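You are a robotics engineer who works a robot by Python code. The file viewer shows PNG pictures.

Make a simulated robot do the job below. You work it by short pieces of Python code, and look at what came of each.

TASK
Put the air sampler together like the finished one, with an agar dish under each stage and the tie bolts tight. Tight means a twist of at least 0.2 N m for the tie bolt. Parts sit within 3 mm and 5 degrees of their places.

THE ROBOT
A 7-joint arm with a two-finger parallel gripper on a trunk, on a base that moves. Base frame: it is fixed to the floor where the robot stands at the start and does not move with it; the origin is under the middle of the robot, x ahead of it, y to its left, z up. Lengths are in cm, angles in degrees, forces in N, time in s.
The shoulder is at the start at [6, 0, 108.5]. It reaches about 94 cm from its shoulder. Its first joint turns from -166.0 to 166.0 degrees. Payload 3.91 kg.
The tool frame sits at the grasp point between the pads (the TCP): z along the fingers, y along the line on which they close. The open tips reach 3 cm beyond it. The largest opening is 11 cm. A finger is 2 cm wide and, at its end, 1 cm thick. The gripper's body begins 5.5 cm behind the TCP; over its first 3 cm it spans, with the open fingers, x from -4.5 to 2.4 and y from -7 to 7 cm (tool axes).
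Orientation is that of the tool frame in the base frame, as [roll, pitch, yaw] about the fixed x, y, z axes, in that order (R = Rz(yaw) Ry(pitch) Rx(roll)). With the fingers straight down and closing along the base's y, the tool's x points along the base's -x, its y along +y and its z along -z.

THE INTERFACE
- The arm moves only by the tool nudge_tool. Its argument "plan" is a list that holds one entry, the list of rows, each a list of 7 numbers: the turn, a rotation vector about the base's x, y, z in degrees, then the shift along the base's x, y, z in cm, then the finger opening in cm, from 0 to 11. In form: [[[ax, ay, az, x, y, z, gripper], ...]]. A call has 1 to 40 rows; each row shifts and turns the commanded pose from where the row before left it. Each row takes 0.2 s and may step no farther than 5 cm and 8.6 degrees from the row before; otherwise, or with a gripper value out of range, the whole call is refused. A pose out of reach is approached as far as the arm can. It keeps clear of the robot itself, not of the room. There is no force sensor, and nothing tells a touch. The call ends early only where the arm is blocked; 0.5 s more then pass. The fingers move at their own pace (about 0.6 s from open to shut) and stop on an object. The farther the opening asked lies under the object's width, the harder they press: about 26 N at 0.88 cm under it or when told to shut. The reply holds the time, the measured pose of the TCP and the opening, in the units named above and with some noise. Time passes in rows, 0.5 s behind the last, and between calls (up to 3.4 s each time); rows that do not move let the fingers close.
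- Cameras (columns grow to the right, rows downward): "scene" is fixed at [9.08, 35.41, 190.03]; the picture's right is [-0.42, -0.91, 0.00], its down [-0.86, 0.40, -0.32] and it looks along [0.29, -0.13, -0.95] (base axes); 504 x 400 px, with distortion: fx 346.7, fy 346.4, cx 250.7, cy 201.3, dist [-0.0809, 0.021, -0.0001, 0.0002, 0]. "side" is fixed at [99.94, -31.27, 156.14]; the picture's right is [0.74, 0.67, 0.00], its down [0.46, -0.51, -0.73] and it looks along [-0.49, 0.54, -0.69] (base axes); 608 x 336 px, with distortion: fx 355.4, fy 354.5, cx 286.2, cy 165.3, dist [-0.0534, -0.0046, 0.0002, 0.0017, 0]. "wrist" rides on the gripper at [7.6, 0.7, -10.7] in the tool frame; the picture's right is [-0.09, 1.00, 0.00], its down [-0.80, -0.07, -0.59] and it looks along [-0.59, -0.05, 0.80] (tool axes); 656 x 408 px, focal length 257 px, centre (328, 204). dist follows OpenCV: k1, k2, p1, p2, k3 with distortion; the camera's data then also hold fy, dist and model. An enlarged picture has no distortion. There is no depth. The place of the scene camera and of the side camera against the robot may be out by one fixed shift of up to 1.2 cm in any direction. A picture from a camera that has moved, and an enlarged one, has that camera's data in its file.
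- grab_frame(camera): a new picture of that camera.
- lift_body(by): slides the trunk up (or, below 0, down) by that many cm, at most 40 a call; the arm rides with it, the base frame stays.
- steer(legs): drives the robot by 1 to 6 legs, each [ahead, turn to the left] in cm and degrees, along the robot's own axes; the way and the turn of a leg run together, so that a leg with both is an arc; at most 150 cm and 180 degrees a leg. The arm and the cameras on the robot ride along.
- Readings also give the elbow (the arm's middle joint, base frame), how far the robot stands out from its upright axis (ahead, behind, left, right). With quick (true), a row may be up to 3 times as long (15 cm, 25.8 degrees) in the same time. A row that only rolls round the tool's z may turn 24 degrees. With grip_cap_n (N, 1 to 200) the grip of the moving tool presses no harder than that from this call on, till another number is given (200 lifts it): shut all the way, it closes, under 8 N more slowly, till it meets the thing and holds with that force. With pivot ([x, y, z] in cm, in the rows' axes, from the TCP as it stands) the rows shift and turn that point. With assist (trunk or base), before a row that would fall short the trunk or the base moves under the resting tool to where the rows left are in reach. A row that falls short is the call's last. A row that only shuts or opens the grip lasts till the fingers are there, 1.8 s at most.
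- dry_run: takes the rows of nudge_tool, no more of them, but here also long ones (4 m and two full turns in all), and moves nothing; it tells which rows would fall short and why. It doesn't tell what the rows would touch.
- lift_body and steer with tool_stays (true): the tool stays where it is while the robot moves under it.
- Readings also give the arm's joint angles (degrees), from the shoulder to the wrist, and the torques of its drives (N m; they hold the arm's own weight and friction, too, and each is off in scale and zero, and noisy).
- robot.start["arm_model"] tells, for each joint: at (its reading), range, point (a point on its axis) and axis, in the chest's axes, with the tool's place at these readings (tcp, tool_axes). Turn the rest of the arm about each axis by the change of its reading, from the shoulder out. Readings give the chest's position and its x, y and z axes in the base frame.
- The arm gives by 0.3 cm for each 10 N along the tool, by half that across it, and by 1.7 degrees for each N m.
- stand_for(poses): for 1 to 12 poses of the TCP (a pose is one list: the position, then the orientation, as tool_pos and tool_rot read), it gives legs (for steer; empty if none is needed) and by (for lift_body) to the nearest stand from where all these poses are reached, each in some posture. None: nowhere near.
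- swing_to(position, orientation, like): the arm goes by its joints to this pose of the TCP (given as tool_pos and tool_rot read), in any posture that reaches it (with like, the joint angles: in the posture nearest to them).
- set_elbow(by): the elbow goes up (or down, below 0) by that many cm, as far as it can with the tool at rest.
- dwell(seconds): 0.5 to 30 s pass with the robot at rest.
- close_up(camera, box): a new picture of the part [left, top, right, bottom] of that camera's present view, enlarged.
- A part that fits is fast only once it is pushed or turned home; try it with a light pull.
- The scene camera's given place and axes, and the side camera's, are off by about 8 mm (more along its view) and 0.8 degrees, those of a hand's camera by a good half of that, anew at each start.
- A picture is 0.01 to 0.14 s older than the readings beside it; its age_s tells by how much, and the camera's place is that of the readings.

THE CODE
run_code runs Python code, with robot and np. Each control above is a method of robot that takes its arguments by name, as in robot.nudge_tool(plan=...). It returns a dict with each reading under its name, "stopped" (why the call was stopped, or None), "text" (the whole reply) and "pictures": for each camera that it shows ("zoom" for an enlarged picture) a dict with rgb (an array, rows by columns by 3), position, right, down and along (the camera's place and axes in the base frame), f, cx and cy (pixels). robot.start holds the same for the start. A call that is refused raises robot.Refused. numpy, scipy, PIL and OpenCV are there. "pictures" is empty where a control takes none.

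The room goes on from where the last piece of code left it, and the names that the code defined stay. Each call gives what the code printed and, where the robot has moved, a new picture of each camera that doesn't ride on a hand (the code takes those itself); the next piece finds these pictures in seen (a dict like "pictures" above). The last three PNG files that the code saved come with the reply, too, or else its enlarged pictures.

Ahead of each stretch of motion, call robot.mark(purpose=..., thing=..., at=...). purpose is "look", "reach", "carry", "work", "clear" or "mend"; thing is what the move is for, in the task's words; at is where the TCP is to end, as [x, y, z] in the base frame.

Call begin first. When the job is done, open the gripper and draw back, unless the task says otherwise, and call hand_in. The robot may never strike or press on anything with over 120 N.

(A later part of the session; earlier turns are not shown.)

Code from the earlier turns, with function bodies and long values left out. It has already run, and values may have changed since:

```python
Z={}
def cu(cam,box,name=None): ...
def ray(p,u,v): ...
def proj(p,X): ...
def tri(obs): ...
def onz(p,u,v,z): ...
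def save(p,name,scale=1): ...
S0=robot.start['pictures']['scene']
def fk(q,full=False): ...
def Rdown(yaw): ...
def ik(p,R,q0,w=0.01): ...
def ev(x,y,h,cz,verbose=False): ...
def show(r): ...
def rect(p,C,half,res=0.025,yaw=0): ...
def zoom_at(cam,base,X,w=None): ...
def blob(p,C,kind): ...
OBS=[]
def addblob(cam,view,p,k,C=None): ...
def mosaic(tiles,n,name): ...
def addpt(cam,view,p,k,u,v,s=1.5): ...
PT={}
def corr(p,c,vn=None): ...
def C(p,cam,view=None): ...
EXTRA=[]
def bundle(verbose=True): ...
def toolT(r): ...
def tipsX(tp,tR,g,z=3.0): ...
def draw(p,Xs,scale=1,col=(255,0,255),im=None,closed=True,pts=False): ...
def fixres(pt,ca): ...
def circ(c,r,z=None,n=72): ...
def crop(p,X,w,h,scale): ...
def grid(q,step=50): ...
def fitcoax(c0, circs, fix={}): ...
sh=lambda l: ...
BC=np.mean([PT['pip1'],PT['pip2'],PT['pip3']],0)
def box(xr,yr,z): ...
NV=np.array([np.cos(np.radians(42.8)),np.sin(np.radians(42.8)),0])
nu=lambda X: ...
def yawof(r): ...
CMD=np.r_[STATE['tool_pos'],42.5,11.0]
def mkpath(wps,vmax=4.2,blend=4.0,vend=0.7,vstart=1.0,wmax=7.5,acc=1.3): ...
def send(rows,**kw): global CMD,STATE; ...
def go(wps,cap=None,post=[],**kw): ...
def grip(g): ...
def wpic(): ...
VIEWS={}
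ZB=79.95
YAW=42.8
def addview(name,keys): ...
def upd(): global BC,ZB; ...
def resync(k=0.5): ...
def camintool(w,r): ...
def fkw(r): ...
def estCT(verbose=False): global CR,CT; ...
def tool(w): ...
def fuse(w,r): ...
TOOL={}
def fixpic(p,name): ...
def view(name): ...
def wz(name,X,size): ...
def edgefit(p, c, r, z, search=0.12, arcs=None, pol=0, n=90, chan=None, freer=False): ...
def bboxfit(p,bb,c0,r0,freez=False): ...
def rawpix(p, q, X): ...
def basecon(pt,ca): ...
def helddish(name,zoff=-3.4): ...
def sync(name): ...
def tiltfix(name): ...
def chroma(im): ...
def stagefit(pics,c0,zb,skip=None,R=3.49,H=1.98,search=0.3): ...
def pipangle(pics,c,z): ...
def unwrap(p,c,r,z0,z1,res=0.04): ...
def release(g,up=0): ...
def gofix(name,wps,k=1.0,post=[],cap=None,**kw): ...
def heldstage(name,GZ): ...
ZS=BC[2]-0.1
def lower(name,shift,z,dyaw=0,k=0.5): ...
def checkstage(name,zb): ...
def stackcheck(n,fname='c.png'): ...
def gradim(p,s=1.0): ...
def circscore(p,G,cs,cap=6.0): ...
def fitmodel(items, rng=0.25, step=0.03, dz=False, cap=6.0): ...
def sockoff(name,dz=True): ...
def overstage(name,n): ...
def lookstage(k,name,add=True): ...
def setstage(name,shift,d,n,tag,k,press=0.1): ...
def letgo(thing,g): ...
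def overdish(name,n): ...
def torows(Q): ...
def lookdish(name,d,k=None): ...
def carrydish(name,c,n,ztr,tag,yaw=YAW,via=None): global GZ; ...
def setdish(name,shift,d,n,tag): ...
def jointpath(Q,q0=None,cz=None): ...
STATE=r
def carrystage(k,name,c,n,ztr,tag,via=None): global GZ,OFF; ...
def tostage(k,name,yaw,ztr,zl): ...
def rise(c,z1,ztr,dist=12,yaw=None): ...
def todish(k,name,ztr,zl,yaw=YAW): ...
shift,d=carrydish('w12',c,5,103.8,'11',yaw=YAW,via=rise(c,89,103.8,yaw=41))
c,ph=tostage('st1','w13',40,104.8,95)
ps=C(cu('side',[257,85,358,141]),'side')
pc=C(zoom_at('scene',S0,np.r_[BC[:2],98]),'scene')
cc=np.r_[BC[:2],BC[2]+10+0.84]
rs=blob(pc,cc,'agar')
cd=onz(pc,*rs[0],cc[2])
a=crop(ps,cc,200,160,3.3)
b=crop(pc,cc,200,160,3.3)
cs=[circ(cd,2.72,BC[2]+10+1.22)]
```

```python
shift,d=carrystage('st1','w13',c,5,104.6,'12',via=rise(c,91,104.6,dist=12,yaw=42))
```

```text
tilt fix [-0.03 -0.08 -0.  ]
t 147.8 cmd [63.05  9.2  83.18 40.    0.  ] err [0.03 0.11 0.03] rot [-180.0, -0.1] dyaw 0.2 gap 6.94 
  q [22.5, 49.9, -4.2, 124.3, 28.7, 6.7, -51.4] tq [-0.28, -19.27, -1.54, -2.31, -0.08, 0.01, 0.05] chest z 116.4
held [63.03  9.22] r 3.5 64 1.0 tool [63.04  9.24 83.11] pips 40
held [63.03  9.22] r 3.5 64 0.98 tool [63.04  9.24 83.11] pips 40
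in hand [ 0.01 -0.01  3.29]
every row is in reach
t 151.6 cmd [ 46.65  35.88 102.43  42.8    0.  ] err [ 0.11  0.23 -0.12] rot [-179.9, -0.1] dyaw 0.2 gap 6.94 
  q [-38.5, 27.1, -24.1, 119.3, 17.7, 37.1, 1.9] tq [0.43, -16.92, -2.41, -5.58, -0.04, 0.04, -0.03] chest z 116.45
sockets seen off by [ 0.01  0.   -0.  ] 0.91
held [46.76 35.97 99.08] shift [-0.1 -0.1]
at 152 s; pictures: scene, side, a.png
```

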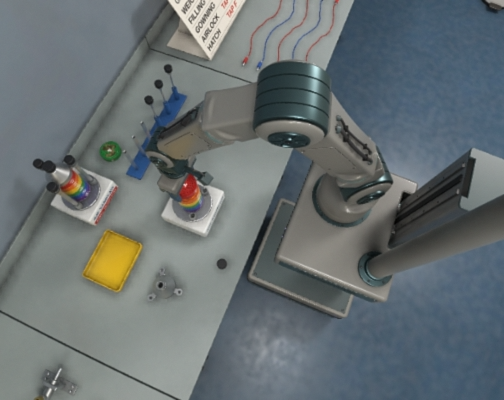

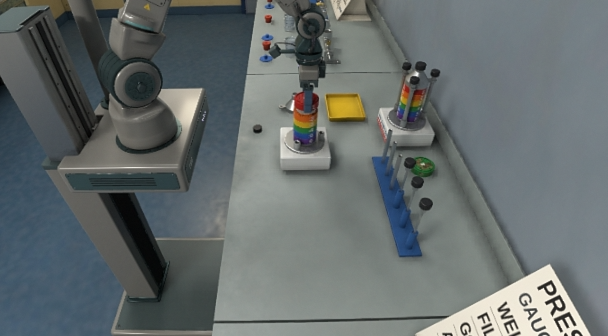

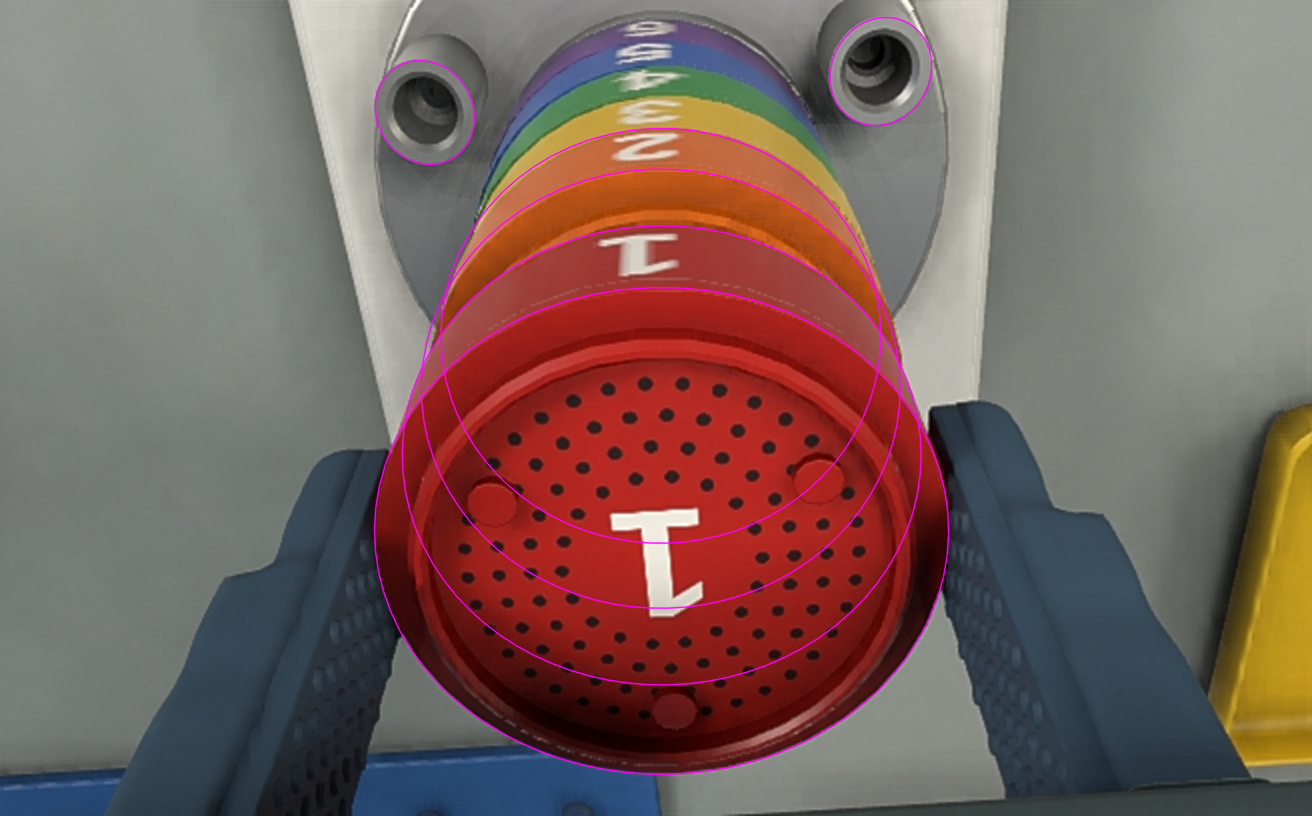

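```python
c=setstage('h12',shift*0.9,d,5,'12','st1',0.1)
assert abs(c[2]-ZS-10)<0.15 and np.linalg.norm(c[:2]-BC[:2])<0.2
letgo('stage 1',7.9)
Z['posts']=cu('side',[350,125,451,215]);
Z['fintop']=cu('side',[385,55,455,111])
sd,vn=bundle();upd();print(ZB,BC,ZS)
for k in PT:
    if k[0] in 'pbcefs' and k[:2]!='st':print(k,PT[k],sd[k],nu(PT[k]))
save(Z['posts'],'b.png',2);save(Z['fintop'],'c.png',2)
```

```text
tilt fix [ 0.09 -0.    0.  ]
t 152.6 cmd [ 46.67  35.91 100.43  42.8    0.  ] err [-0.09  0.08 -0.11] rot [-179.9, 0.0] dyaw 0.2 gap 6.94 
  q [-37.3, 29.1, -22.6, 120.0, 19.3, 34.3, 0.6] tq [0.45, -15.17, -2.04, -5.32, 0.02, 0.09, -0.03] chest z 116.45
stage bottom 97.18695971253084 seat 97.2447324170245 off [ 0.02 -0.01] sock [-0.11  0.04  0.01] 0.9
t 153.2 cmd [ 46.67  35.91 100.43  42.8    7.9 ] err [-0.1   0.1  -0.13] rot [180.0, 0.0] dyaw 0.2 gap 7.96 
  q [-37.2, 29.1, -22.6, 120.0, 19.3, 34.3, 0.6] tq [-0.02, -15.89, -2.8, -5.72, -0.15, 0.13, 0.08] chest z 116.45
rms 0.26451494036302914
scene [ 0.29  0.56  2.11  0.13  0.88 -0.25] [0.21 0.21 0.11 0.1  0.11 0.06]
side [ 0.19 -0.15  1.11  0.07 -0.32  0.31] [0.13 0.13 0.1  0.08 0.08 0.07]
wrist [-0.08 -0.15 -1.2   0.15 -0.28 -0.15] [0.04 0.04 0.07 0.09 0.08 0.07]
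79.84131933838053 [46.59 35.84 87.37] 87.2447324170245
b1 [79.34 35.61 97.39] [0.17 0.19 0.24] [ 82.41 -27.77  97.39]
b2 [83.83 30.93 97.38] [0.17 0.19 0.24] [ 82.52 -34.27  97.38]
b3 [88.29 26.11 97.35] [0.16 0.19 0.23] [ 82.52 -40.83  97.35]
cap [26.29 35.03 81.18] [0.16 0.16 0.28] [43.09  7.84 81.18]
conetop [27.21 53.59 86.2 ] [0.15 0.17 0.28] [56.38 20.83 86.2 ]
ear1 [32.19 52.54 81.22] [0.16 0.18 0.3 ] [59.32 16.68 81.22]
ear2 [23.83 50.16 80.96] [0.16 0.17 0.3 ] [51.57 20.62 80.96]
ear3 [25.9  58.54 81.04] [0.16 0.19 0.31] [58.78 25.36 81.04]
fb1 [ 65.75  61.78 103.47] [0.12 0.13 0.16] [ 90.22   0.66 103.47]
fb2 [ 68.28  70.07 103.49] [0.13 0.14 0.17] [ 97.71   5.02 103.49]
fb3 [ 59.84  68.22 103.45] [0.12 0.13 0.17] [ 90.26   9.39 103.45]
fcap [ 64.68  66.62 105.85] [0.12 0.13 0.16] [ 92.72   4.93 105.85]
p1 [67.55 48.59 93.38] [0.15 0.19 0.23] [ 82.58 -10.25  93.38]
p2 [71.36 44.51 93.44] [0.18 0.2  0.27] [ 82.6  -15.83  93.44]
p3 [75.21 40.47 93.3 ] [0.18 0.2  0.27] [ 82.68 -21.4   93.3 ]
pip1 [47.06 33.71 87.37] [0.06 0.06 0.09] [57.43 -7.24 87.37]
pip2 [48.21 37.33 87.37] [0.06 0.06 0.09] [60.73 -5.37 87.37]
pip3 [44.49 36.48 87.37] [0.06 0.06 0.09] [57.43 -3.46 87.37]
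s1 [47.7  30.96 88.83] [0.04 0.05 0.08] [56.04 -9.69 88.83]
s2 [50.25 39.23 88.84] [0.05 0.05 0.08] [63.53 -5.35 88.84]
s3 [41.81 37.31 88.83] [0.05 0.05 0.08] [56.03 -1.04 88.83]
at 153 s; pictures: scene, side, a.png, b.png, c.png
```

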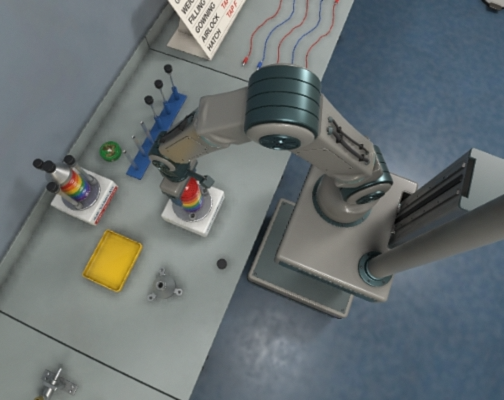

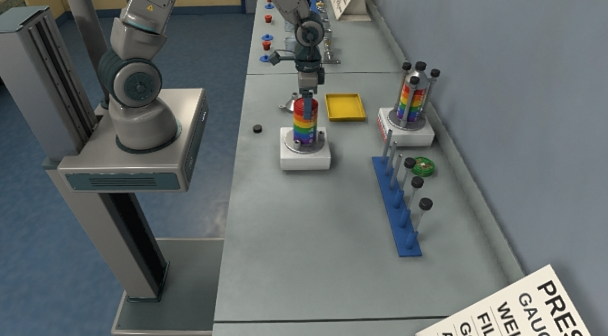

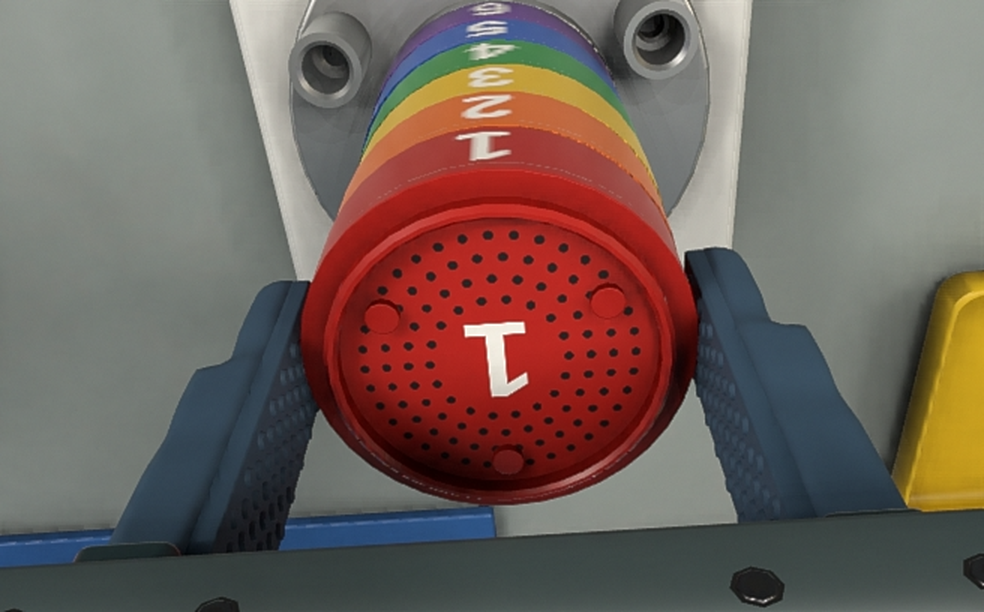

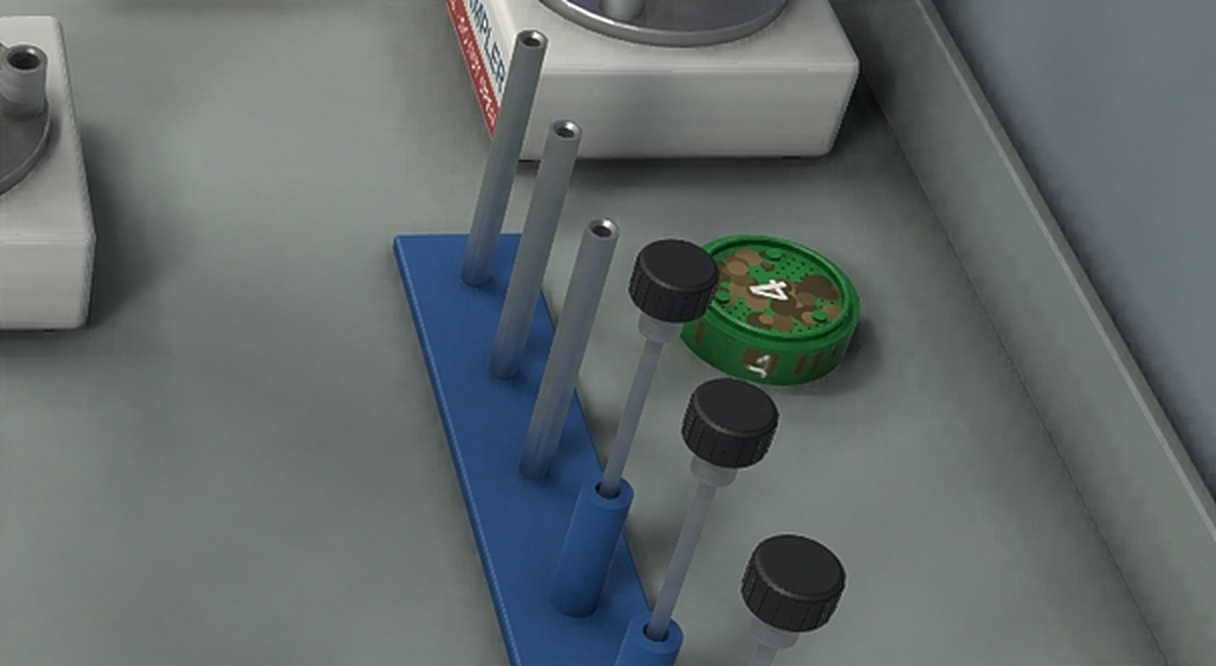

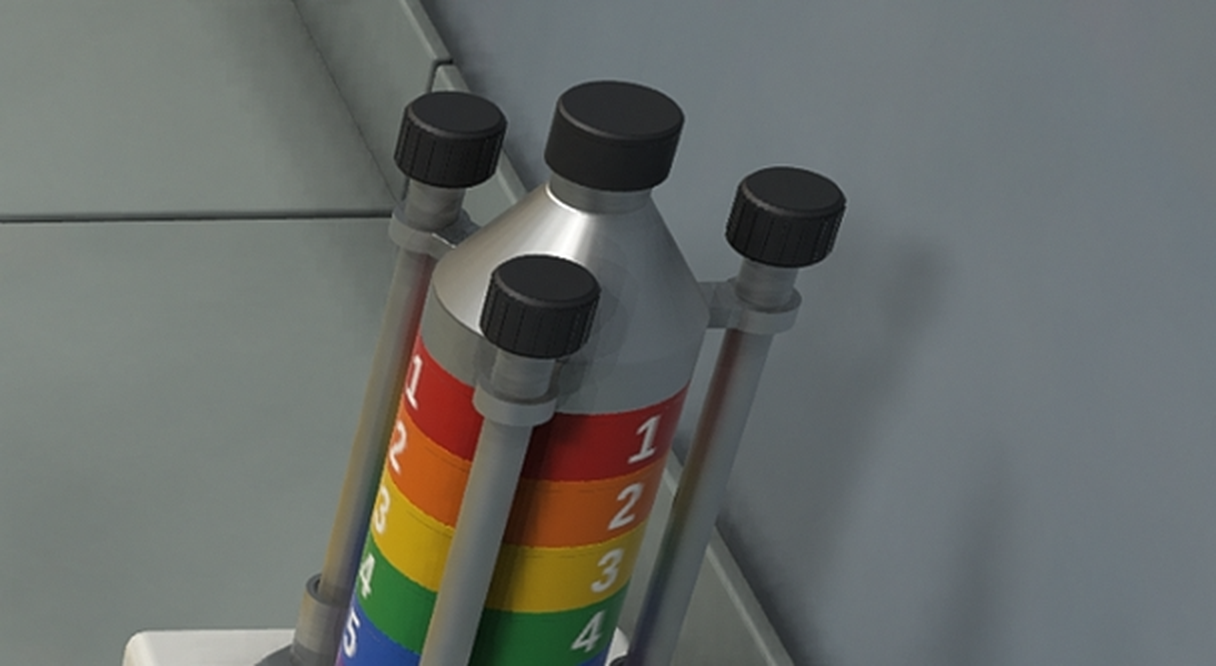

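```python
ZS=BC[2]-0.11
view('r12');d,sc=sockoff('r12')
p=C(wz('r12',np.r_[BC[:2],ZS+11],11),'wrist','r12')
def topfit(p,c0,z,a0):
    return fitmodel([(p,[(np.r_[c0[:2],z],3.5,[(a0+100,a0+260)]),(np.r_[c0[:2],z-2],3.5,[(a0-50,a0+50)]),(np.r_[c0[:2],z+0.3],3.02,None)])],rng=0.2,step=0.025)
e,sc2=topfit(p,BC+d,ZS+12+d[2],CMD[3]+180);TOPOFF=e;print(d,sc,'top stage off axis',e,sc2)
sync('r12')
t=PT['p1'];robot.mark(purpose='reach',thing='spacer tube',at=[t[0],t[1],t[2]+0.2])
x,y=CMD[:2]
go([[x,y,105],[t[0],t[1],104,YAW,3.2],[t[0],t[1],t[2]+3.6,YAW,3.2]],blend=4)
view('w14');save(VIEWS['w14'][0],'w.png',2)
Z['w14top']=wz('w14',t,4);Z['w14foot']=wz('w14',np.r_[t[:2],80.4],5)
save(np.hstack([draw(C(Z['w14top'],'wrist'),[circ(t,0.58)]),draw(C(Z['w14foot'],'wrist'),[circ(t,0.58,80.35)])]),'a.png')
```

```text
[-0.03  0.04  0.05] 0.903819123423475 top stage off axis [ 0.01 -0.02] 0.941745673495621
t 156.4 cmd [67.55 48.59 96.98 42.8   3.2 ] err [ 0.01 -0.01 -0.2 ] rot [179.9, -0.1] dyaw 0.2 gap 3.18 
  q [-19.2, 59.6, -22.3, 66.2, 22.7, 58.5, -5.5] tq [0.17, -25.92, -3.55, -6.86, -0.12, -0.01, 0.0] chest z 116.46
at 156 s; pictures: scene, side, w.png, a.png
```

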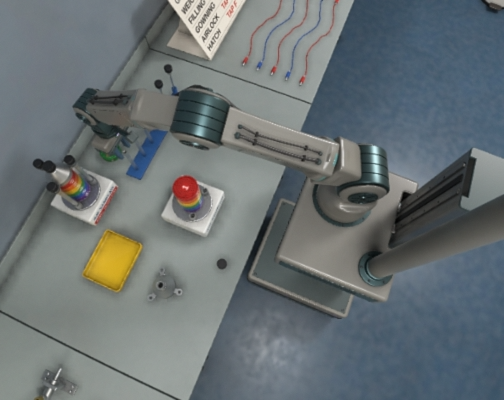

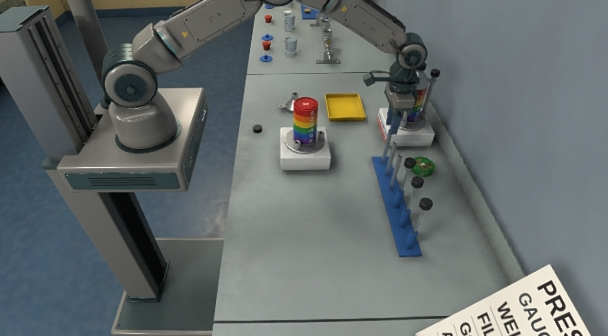

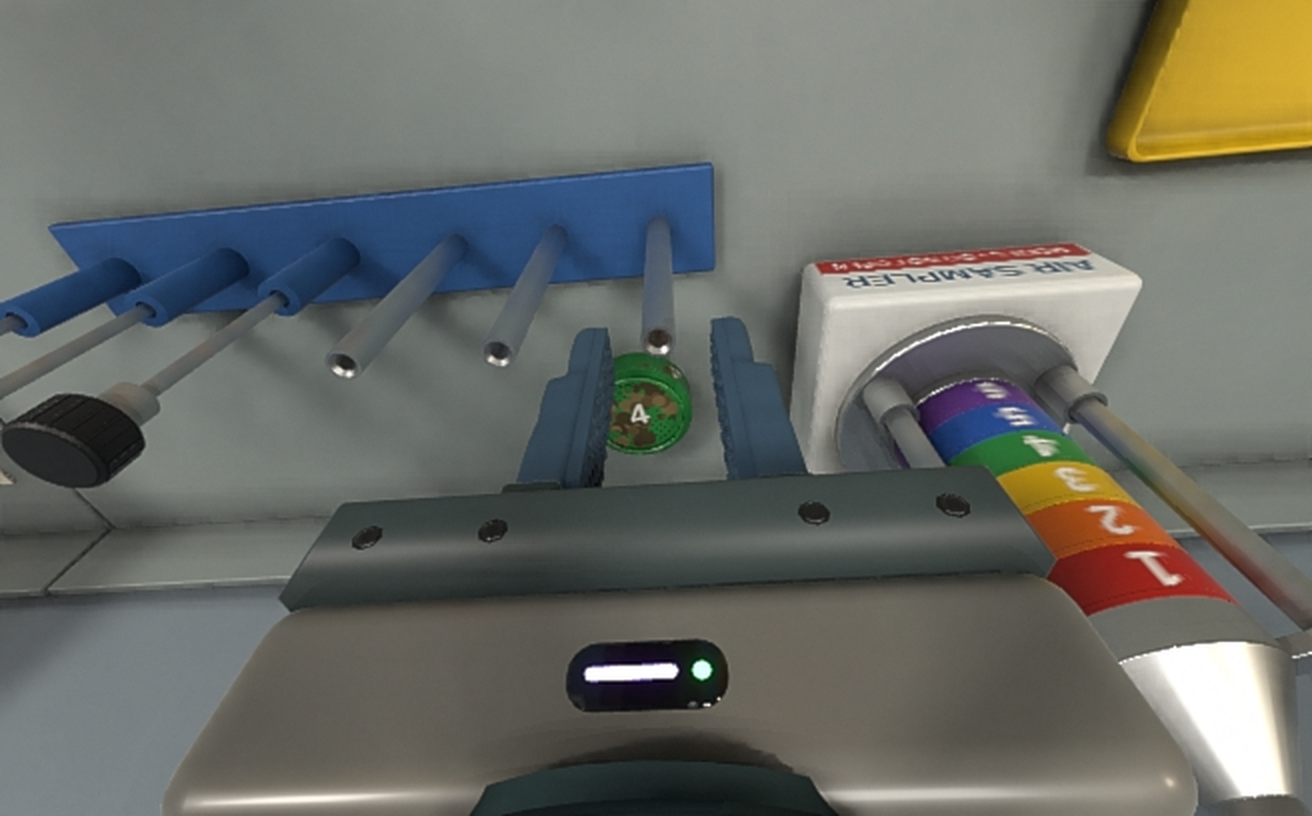

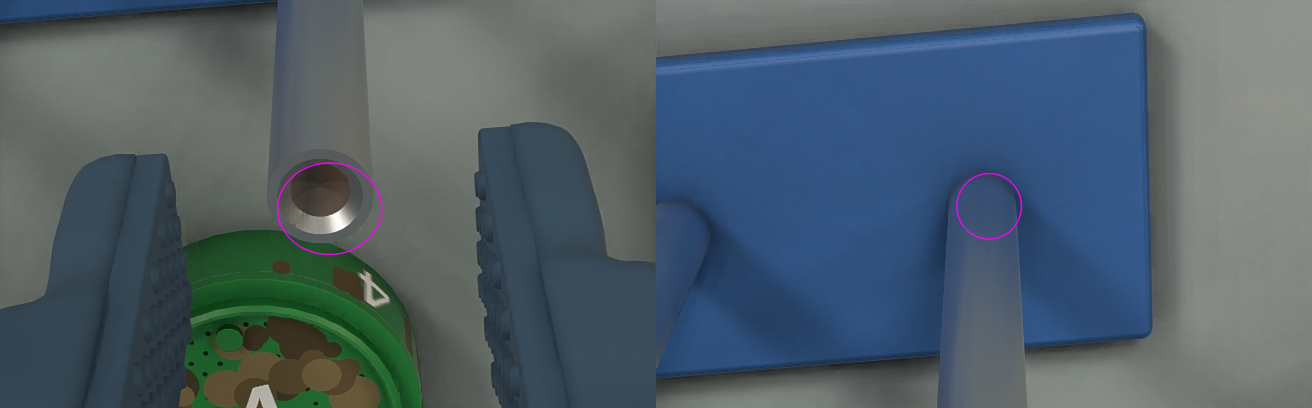

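```python
q=C(Z['w14top'],'wrist');c,r=bboxfit(q,(266,149,374,243),PT['p1'],0.6);print(c,r)
tl=[]
for k in('p1','p2','p3'):
    p=wz('w14',PT[k],3);q=C(p,'wrist');c0=np.r_[PT[k][:2],93.36]
    e,sc=fitmodel([(q,[(c0,0.6,None),(c0,0.47,None)])],rng=0.35,step=0.03,cap=4);c=c0+np.r_[e,0];print(k,c,sc)
    u,v=proj(q,c)[0];OBS.append(('wrist','w14',p,k,u,v,1.5))
    tl.append(draw(crop(q,c,200,200,2),[circ(c,0.6),circ(c,0.47)]))
save(np.hstack(tl),'a.png')
pb=wz('w14',PT['b1']-[0,0,1.5],6);Z['w14b1']=pb
save(draw(C(pb,'wrist'),[circ(PT['b1'],1.35)],2),'b.png')
EXTRA.append(lambda pt,ca:(np.array([pt[k][2] for k in('p2','p3')])-pt['p1'][2])/0.02)
EXTRA.append(lambda pt,ca:(np.array([pt[k][2] for k in('b2','b3')])-pt['b1'][2])/0.02)
sd,vn=bundle();upd()
for k in('p1','p2','p3','b1'):print(k,PT[k],sd[k],nu(PT[k]))
print(TOOL['w14'][0],vn['w14'])
```

```text
[67.5  48.41 93.38] 0.59454656671578
p1 [67.5  48.41 93.36] 0.8971046620024615
p2 [71.21 44.42 93.36] 0.7927358647302678
p3 [74.92 40.43 93.36] 0.863005939415202
rms 0.2796722520483618
scene [ 0.27  0.58  2.13  0.14  0.89 -0.26] [0.21 0.21 0.11 0.1  0.11 0.06]
side [ 0.21 -0.14  1.14  0.08 -0.34  0.31] [0.13 0.13 0.1  0.08 0.08 0.07]
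wrist [-0.08 -0.15 -1.22  0.15 -0.28 -0.16] [0.04 0.04 0.07 0.09 0.08 0.07]
p1 [67.57 48.48 93.3 ] [0.07 0.08 0.13] [ 82.51 -10.34  93.3 ]
p2 [71.3  44.46 93.3 ] [0.09 0.06 0.13] [ 82.53 -15.82  93.3 ]
p3 [75.04 40.44 93.3 ] [0.12 0.07 0.13] [ 82.54 -21.32  93.3 ]
b1 [79.33 35.61 97.37] [0.17 0.18 0.15] [ 82.41 -27.77  97.37]
[67.52 48.54 96.79] [ 0.02  0.03  0.02  0.01 -0.02  0.01]
at 156 s; pictures: a.png, b.png
```

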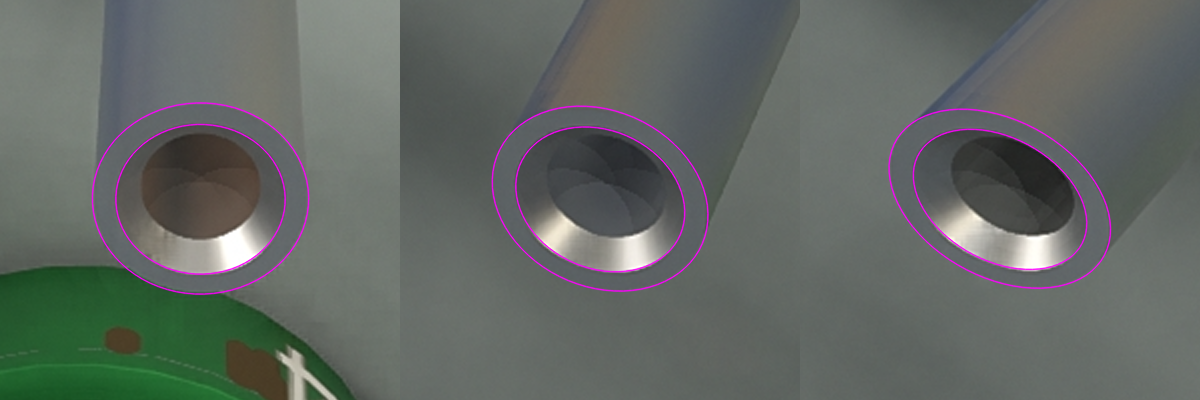

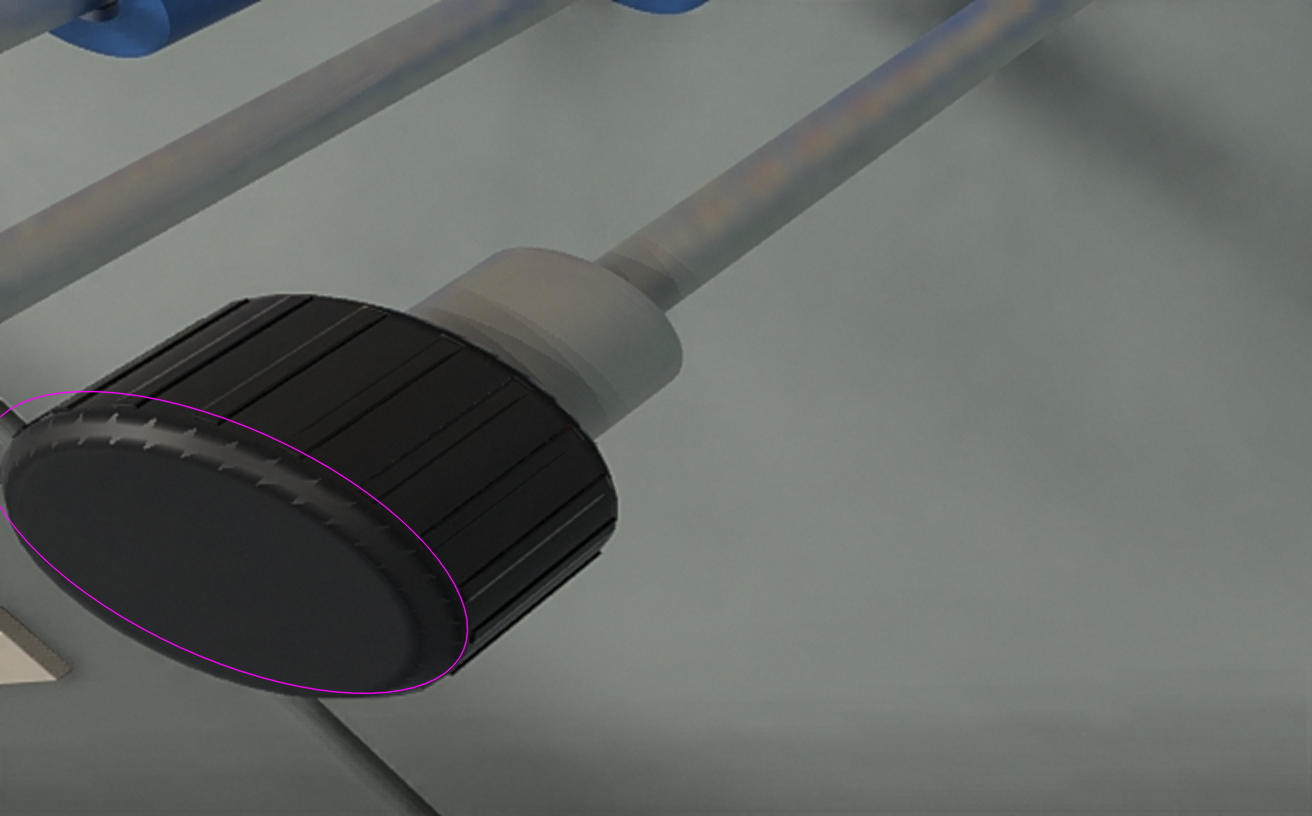

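```python
t=PT['p1']
gofix('w14',[[t[0]-0.02,t[1]-0.03,t[2]+0.25,None,2.2]],k=0.5,post=[grip(0),grip(0)])
print(STATE['finger_gap']);assert 0.9<STATE['finger_gap']<1.3
view('g14');GP=TOOL['g14'][0][2]-t[2];print('tcp over top',GP,TOOL['g14'][0])
robot.mark(purpose='carry',thing='spacer tube',at=[PT['s2'][0],PT['s2'][1],100.1])
go([[CMD[0],CMD[1],CMD[2]+10.7]],vstart=0.5,vmax=2.5,vend=1.0)
view('l14');tp=TOOL['l14'][0]
save(VIEWS['l14'][0],'w.png',2)
Z['l14tip']=wz('l14',tp-[0,0,13.2],4);Z['l14top']=wz('l14',tp-[0,0,1],4)
save(np.hstack([Z['l14tip']['rgb'],Z['l14top']['rgb']]),'a.png')
Z['l14side']=cu('side',[345,105,446,185]);save(Z['l14side'],'b.png',2)
```

```text
tilt fix [ 0.03 -0.1   0.  ]
t 158.1 cmd [67.55 48.45 93.55 42.8   0.  ] err [0.05 0.16 0.1 ] rot [-179.8, 0.5] dyaw 0.3 gap 1.09 
  q [-18.9, 62.0, -21.5, 66.9, 23.1, 54.7, -5.8] tq [1.0, -25.14, -3.52, -6.71, -0.13, -0.04, -0.03] chest z 116.46
1.09
tcp over top 0.30268783728054416 [67.54 48.46 93.6 ]
t 159.9 cmd [ 67.55  48.45 104.25  42.8    0.  ] err [-0.07  0.01  0.12] rot [-179.8, 0.6] dyaw 0.3 gap 1.09 
  q [-19.6, 53.2, -22.9, 65.6, 19.9, 64.3, -3.9] tq [0.07, -24.87, -3.55, -7.35, -0.1, 0.11, 0.01] chest z 116.46
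at 160 s; pictures: scene, side, w.png, a.png, b.png
```

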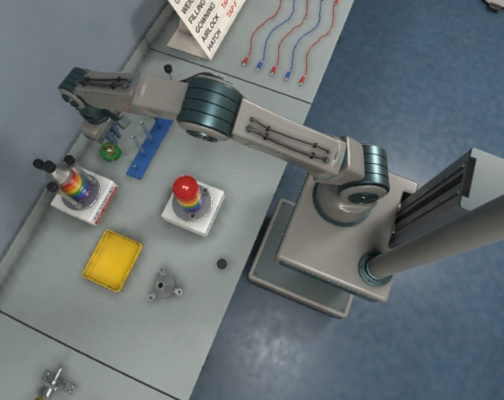

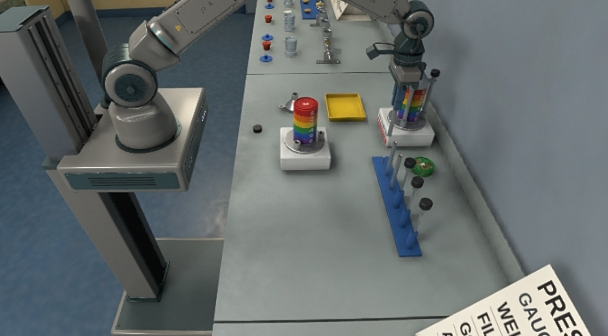

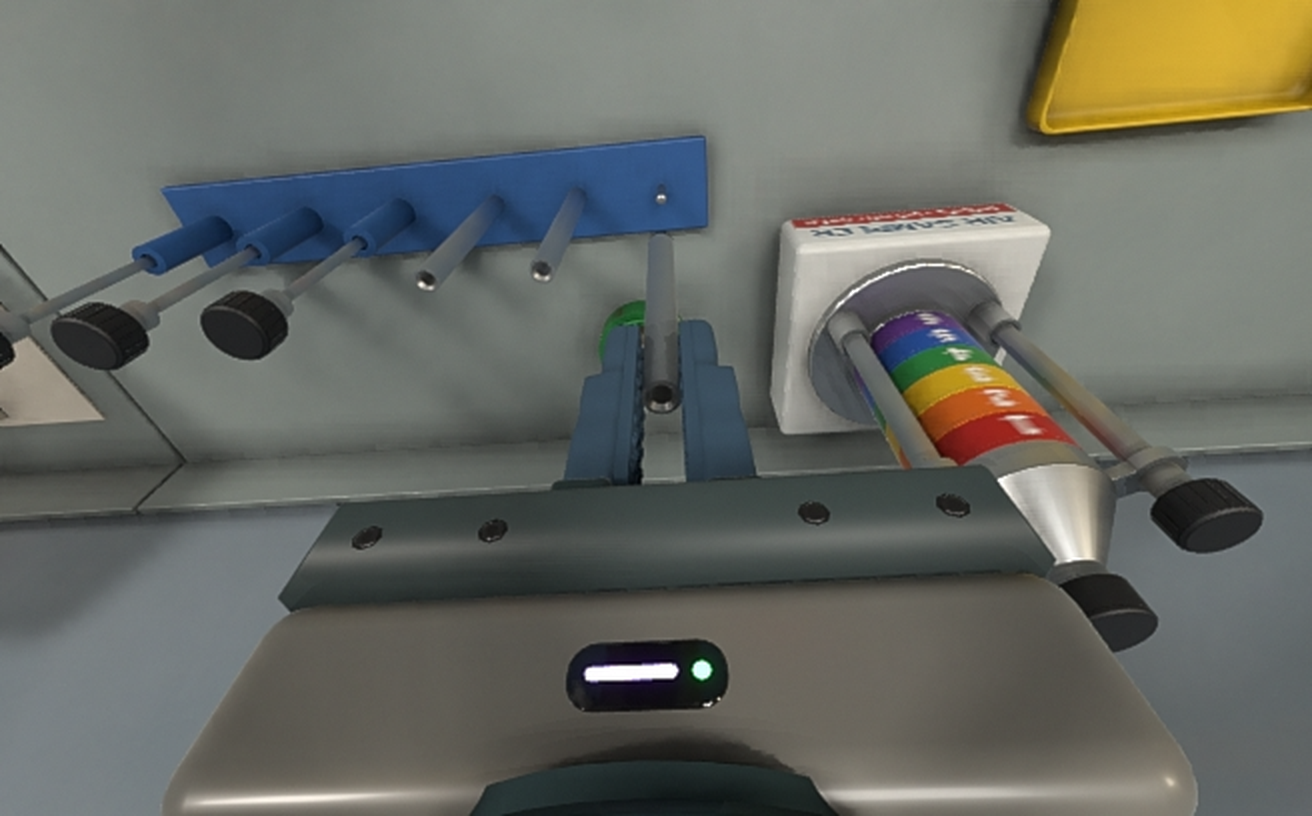

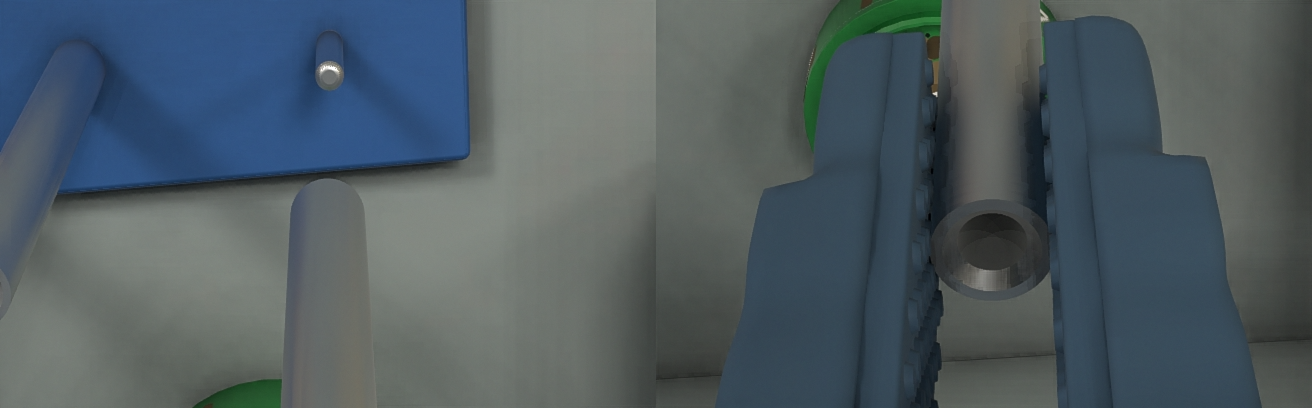

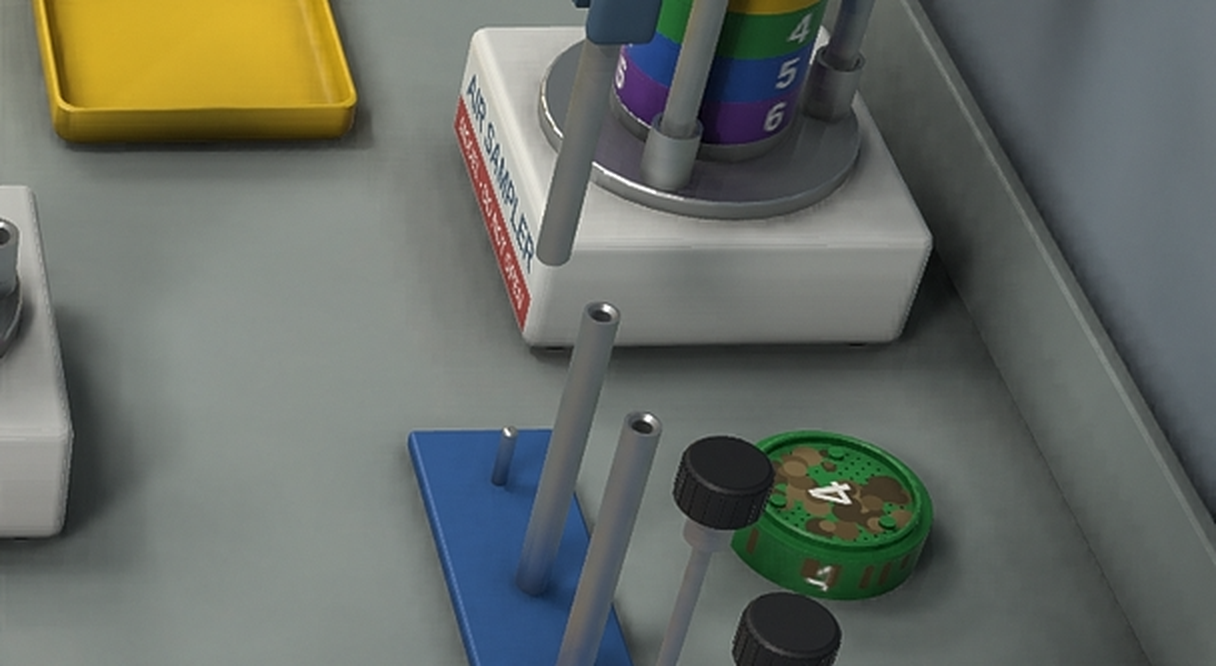

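```python
def rodtip(name,z,r,c0=None,pic=None,rng=0.5):
    # lower end of a held rod: near arc of its end circle plus its two side edges
    tp,tR=TOOL[name];c0=tp+tR@[0,0,tp[2]-z] if c0 is None else np.r_[c0[:2],z]
    q=pic or C(wz(name,c0,3),'wrist',name)
    v=q['position']-c0;a0=np.degrees(np.arctan2(v[1],v[0]))
    cs=[(c0,r,[(a0-85,a0+85)])]+[(c0+[0,0,h],r,[(a0+78,a0+92),(a0-92,a0-78)]) for h in(0.3,0.6,0.9,1.2,1.5,2.0)]
    e,sc=fitmodel([(q,cs)],rng=rng,step=0.035,cap=3)
    return c0+np.r_[e,0],sc,q
tp,tR=TOOL['l14']
qs=C(Z['l14side'],'side')
for L in(12.8,13.0,13.2):
    c,sc,q=rodtip('l14',tp[2]-GP-L,0.6,pic=C(Z['l14tip'],'wrist','l14'))
    uv=proj(qs,circ(c,0.6));print(L,c,round(sc,2),'side bbox',uv.min(0)*2,uv.max(0)*2,tR.T@(c-tp))
qt=C(Z['l14top'],'wrist','l14');ct,r=bboxfit(qt,(932-656,199,1050-656,300),np.r_[tp[:2],tp[2]-GP],0.6);print('top',ct,r,tR.T@(ct-tp))
save(np.hstack([draw(crop(q,c,200,200,3),[circ(c,0.6)]),draw(crop(qs,c,100,100,6),[circ(c,0.6)])]),'a.png')
```

```text
12.8 [67.62 48.46 91.26] 0.85 side bbox [534.48 248.59] [569.57 270.08] [-0.  -0.  13.1]
13.0 [67.67 48.5  91.06] 0.85 side bbox [535.3  253.08] [570.36 274.58] [-0.07 -0.   13.3 ]
13.2 [67.72 48.54 90.86] 0.84 side bbox [536.18 257.56] [571.19 279.07] [-0.13 -0.01 13.5 ]
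top [ 67.49  48.41 104.05] 0.5726333188597066 [-0.    0.01  0.3 ]
at 160 s; pictures: a.png
```

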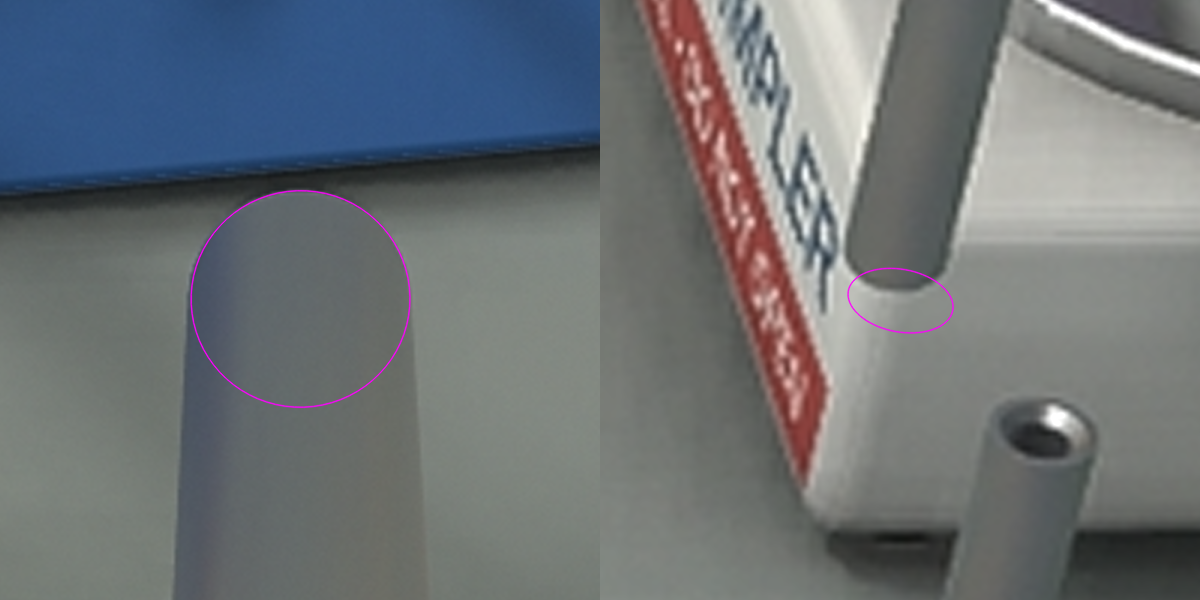

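```python
LP=12.62;TIP=np.array([0.04,0,GP+LP])
s=PT['s2'];zt=s[2]+TIP[2]
a=s[:2]+3*NV[:2]
gofix('l14',[[a[0],a[1],103.6],[s[0]+0.03,s[1]+0.03,103.2],[s[0]+0.03,s[1]+0.03,zt+0.5]],k=0.6,blend=1.5,vmax=3.2,vend=0.5)
def overs2(name):
    view(name);tp,tR=TOOL[name];tip=tp+tR@TIP
    p=C(wz(name,np.r_[BC[:2],ZS+12],8),'wrist',name);a0=CMD[3]+180
    c0=np.r_[BC[:2]+TOPOFF,ZS+12]
    cs=[(c0,3.5,[(a0+40,a0+130),(a0-130,a0-40)]),(c0+[0,0,0.3],3.02,[(a0+30,a0+150),(a0-150,a0-30)])]
    for j in range(3):
        an=np.radians(42.8+120*j);cs.append((c0+[2.2*np.cos(an),2.2*np.sin(an),0.2],0.29,None))
    e,sc=fitmodel([(p,cs)],rng=0.25,step=0.03,dz=True)
    print('tool',tp,'tip',tip,'stage seen off by',e,round(sc,2),'tip-socket',tip-PT['s2']-e)
    save(draw(p,[circ(c+e,r) for c,r,_ in cs],1.5),'a.png')
    qs=C(cu('side',[270,108,371,164]),'side')
    save(draw(crop(qs,PT['s2'],150,110,6),[circ(PT['s2'],0.945),circ(tip-e,0.6)]),'b.png')
    return tip-PT['s2']-e
err=overs2('h14')
```

```text
tilt fix [-0.14  0.33  0.  ]
t 162.2 cmd [ 50.27  39.26 102.27  42.8    0.  ] err [ 0.08  0.14 -0.06] rot [-180.0, -0.1] dyaw 0.2 gap 1.09 
  q [-35.1, 32.4, -23.6, 109.9, 18.9, 41.7, 0.0] tq [0.66, -18.41, -2.98, -6.47, -0.07, 0.19, 0.0] chest z 116.4
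tool [ 50.31  39.44 102.25] tip [50.25 39.39 89.32] stage seen off by [-0.02  0.08 -0.05] 0.93 tip-socket [0.03 0.09 0.53]
at 162 s; pictures: scene, side, a.png, b.png
```

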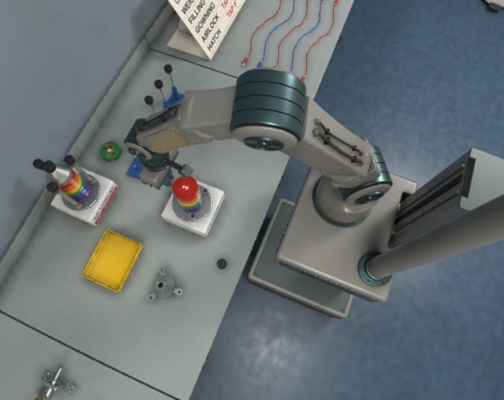

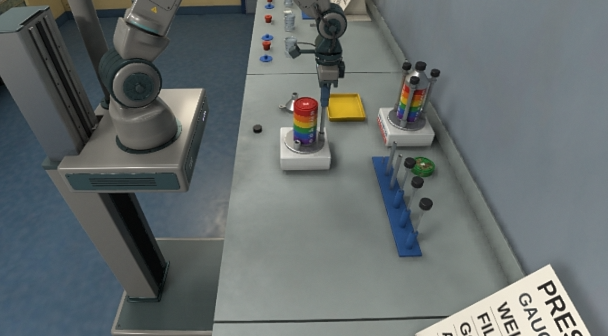

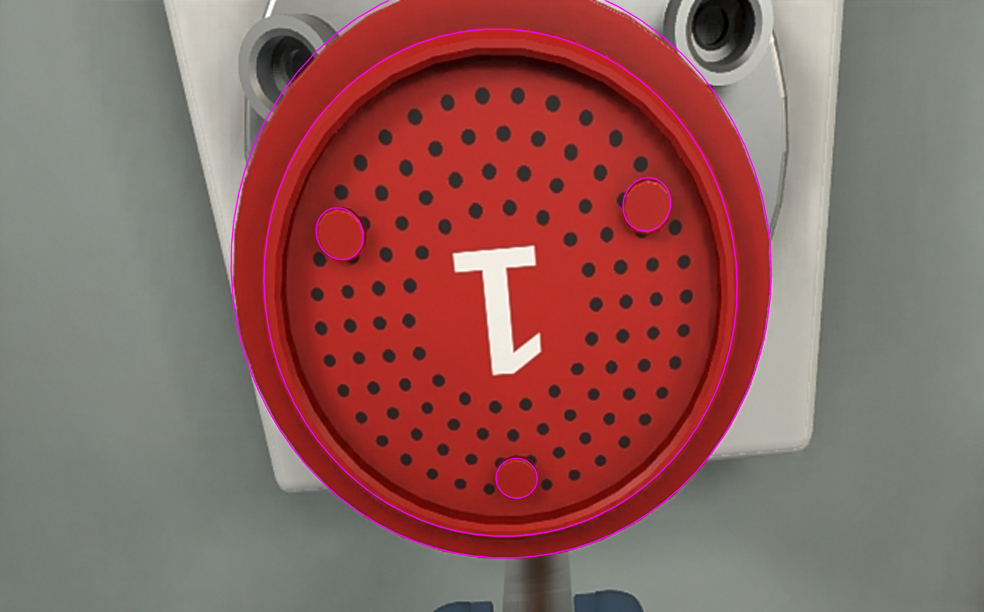

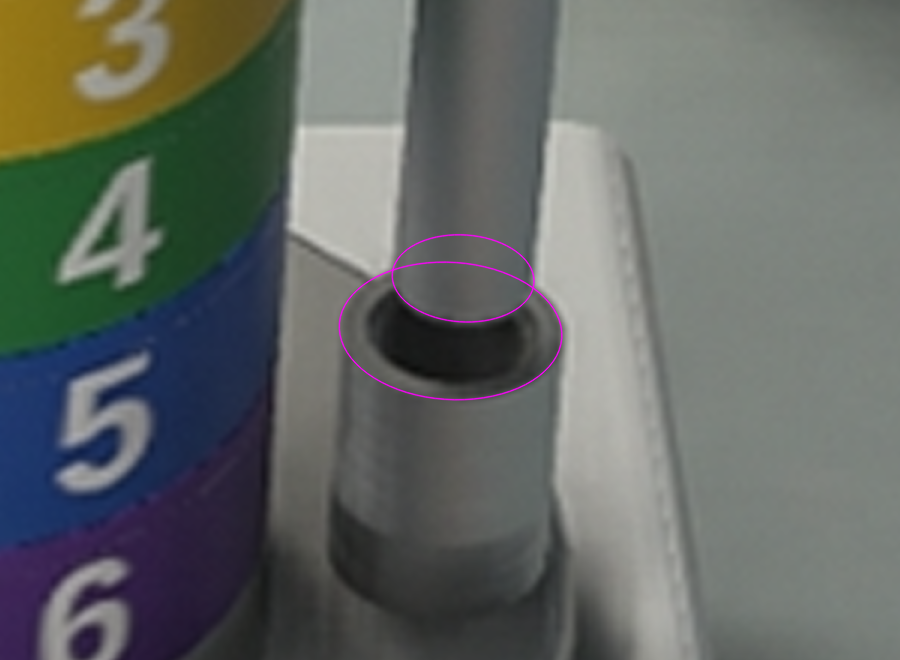

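```python
def rel(steps):
    rows=[[0,0,0,float(a),float(b),float(c),round(float(CMD[4]),2)] for a,b,c in steps]
    return send(rows)
rel([(-err[0]*0.9,-err[1]*0.9,-0.25),(0,0,-0.3),(0,0,-0.3),(0,0,-0.3)])
err=overs2('i14')
```

```text
t 163.3 cmd [ 50.25  39.18 101.12  42.8    0.  ] err [0.12 0.18 0.08] rot [-180.0, -0.1] dyaw 0.2 gap 1.09 
  q [-34.5, 33.4, -22.9, 110.4, 19.5, 40.2, -0.7] tq [0.52, -17.65, -2.69, -5.79, 0.02, 0.03, -0.03] chest z 116.4
tool [ 50.3   39.32 101.17] tip [50.24 39.28 88.24] stage seen off by [-0.06  0.1  -0.  ] 0.94 tip-socket [ 0.05 -0.05 -0.6 ]
at 163 s; pictures: scene, side, a.png, b.png
```

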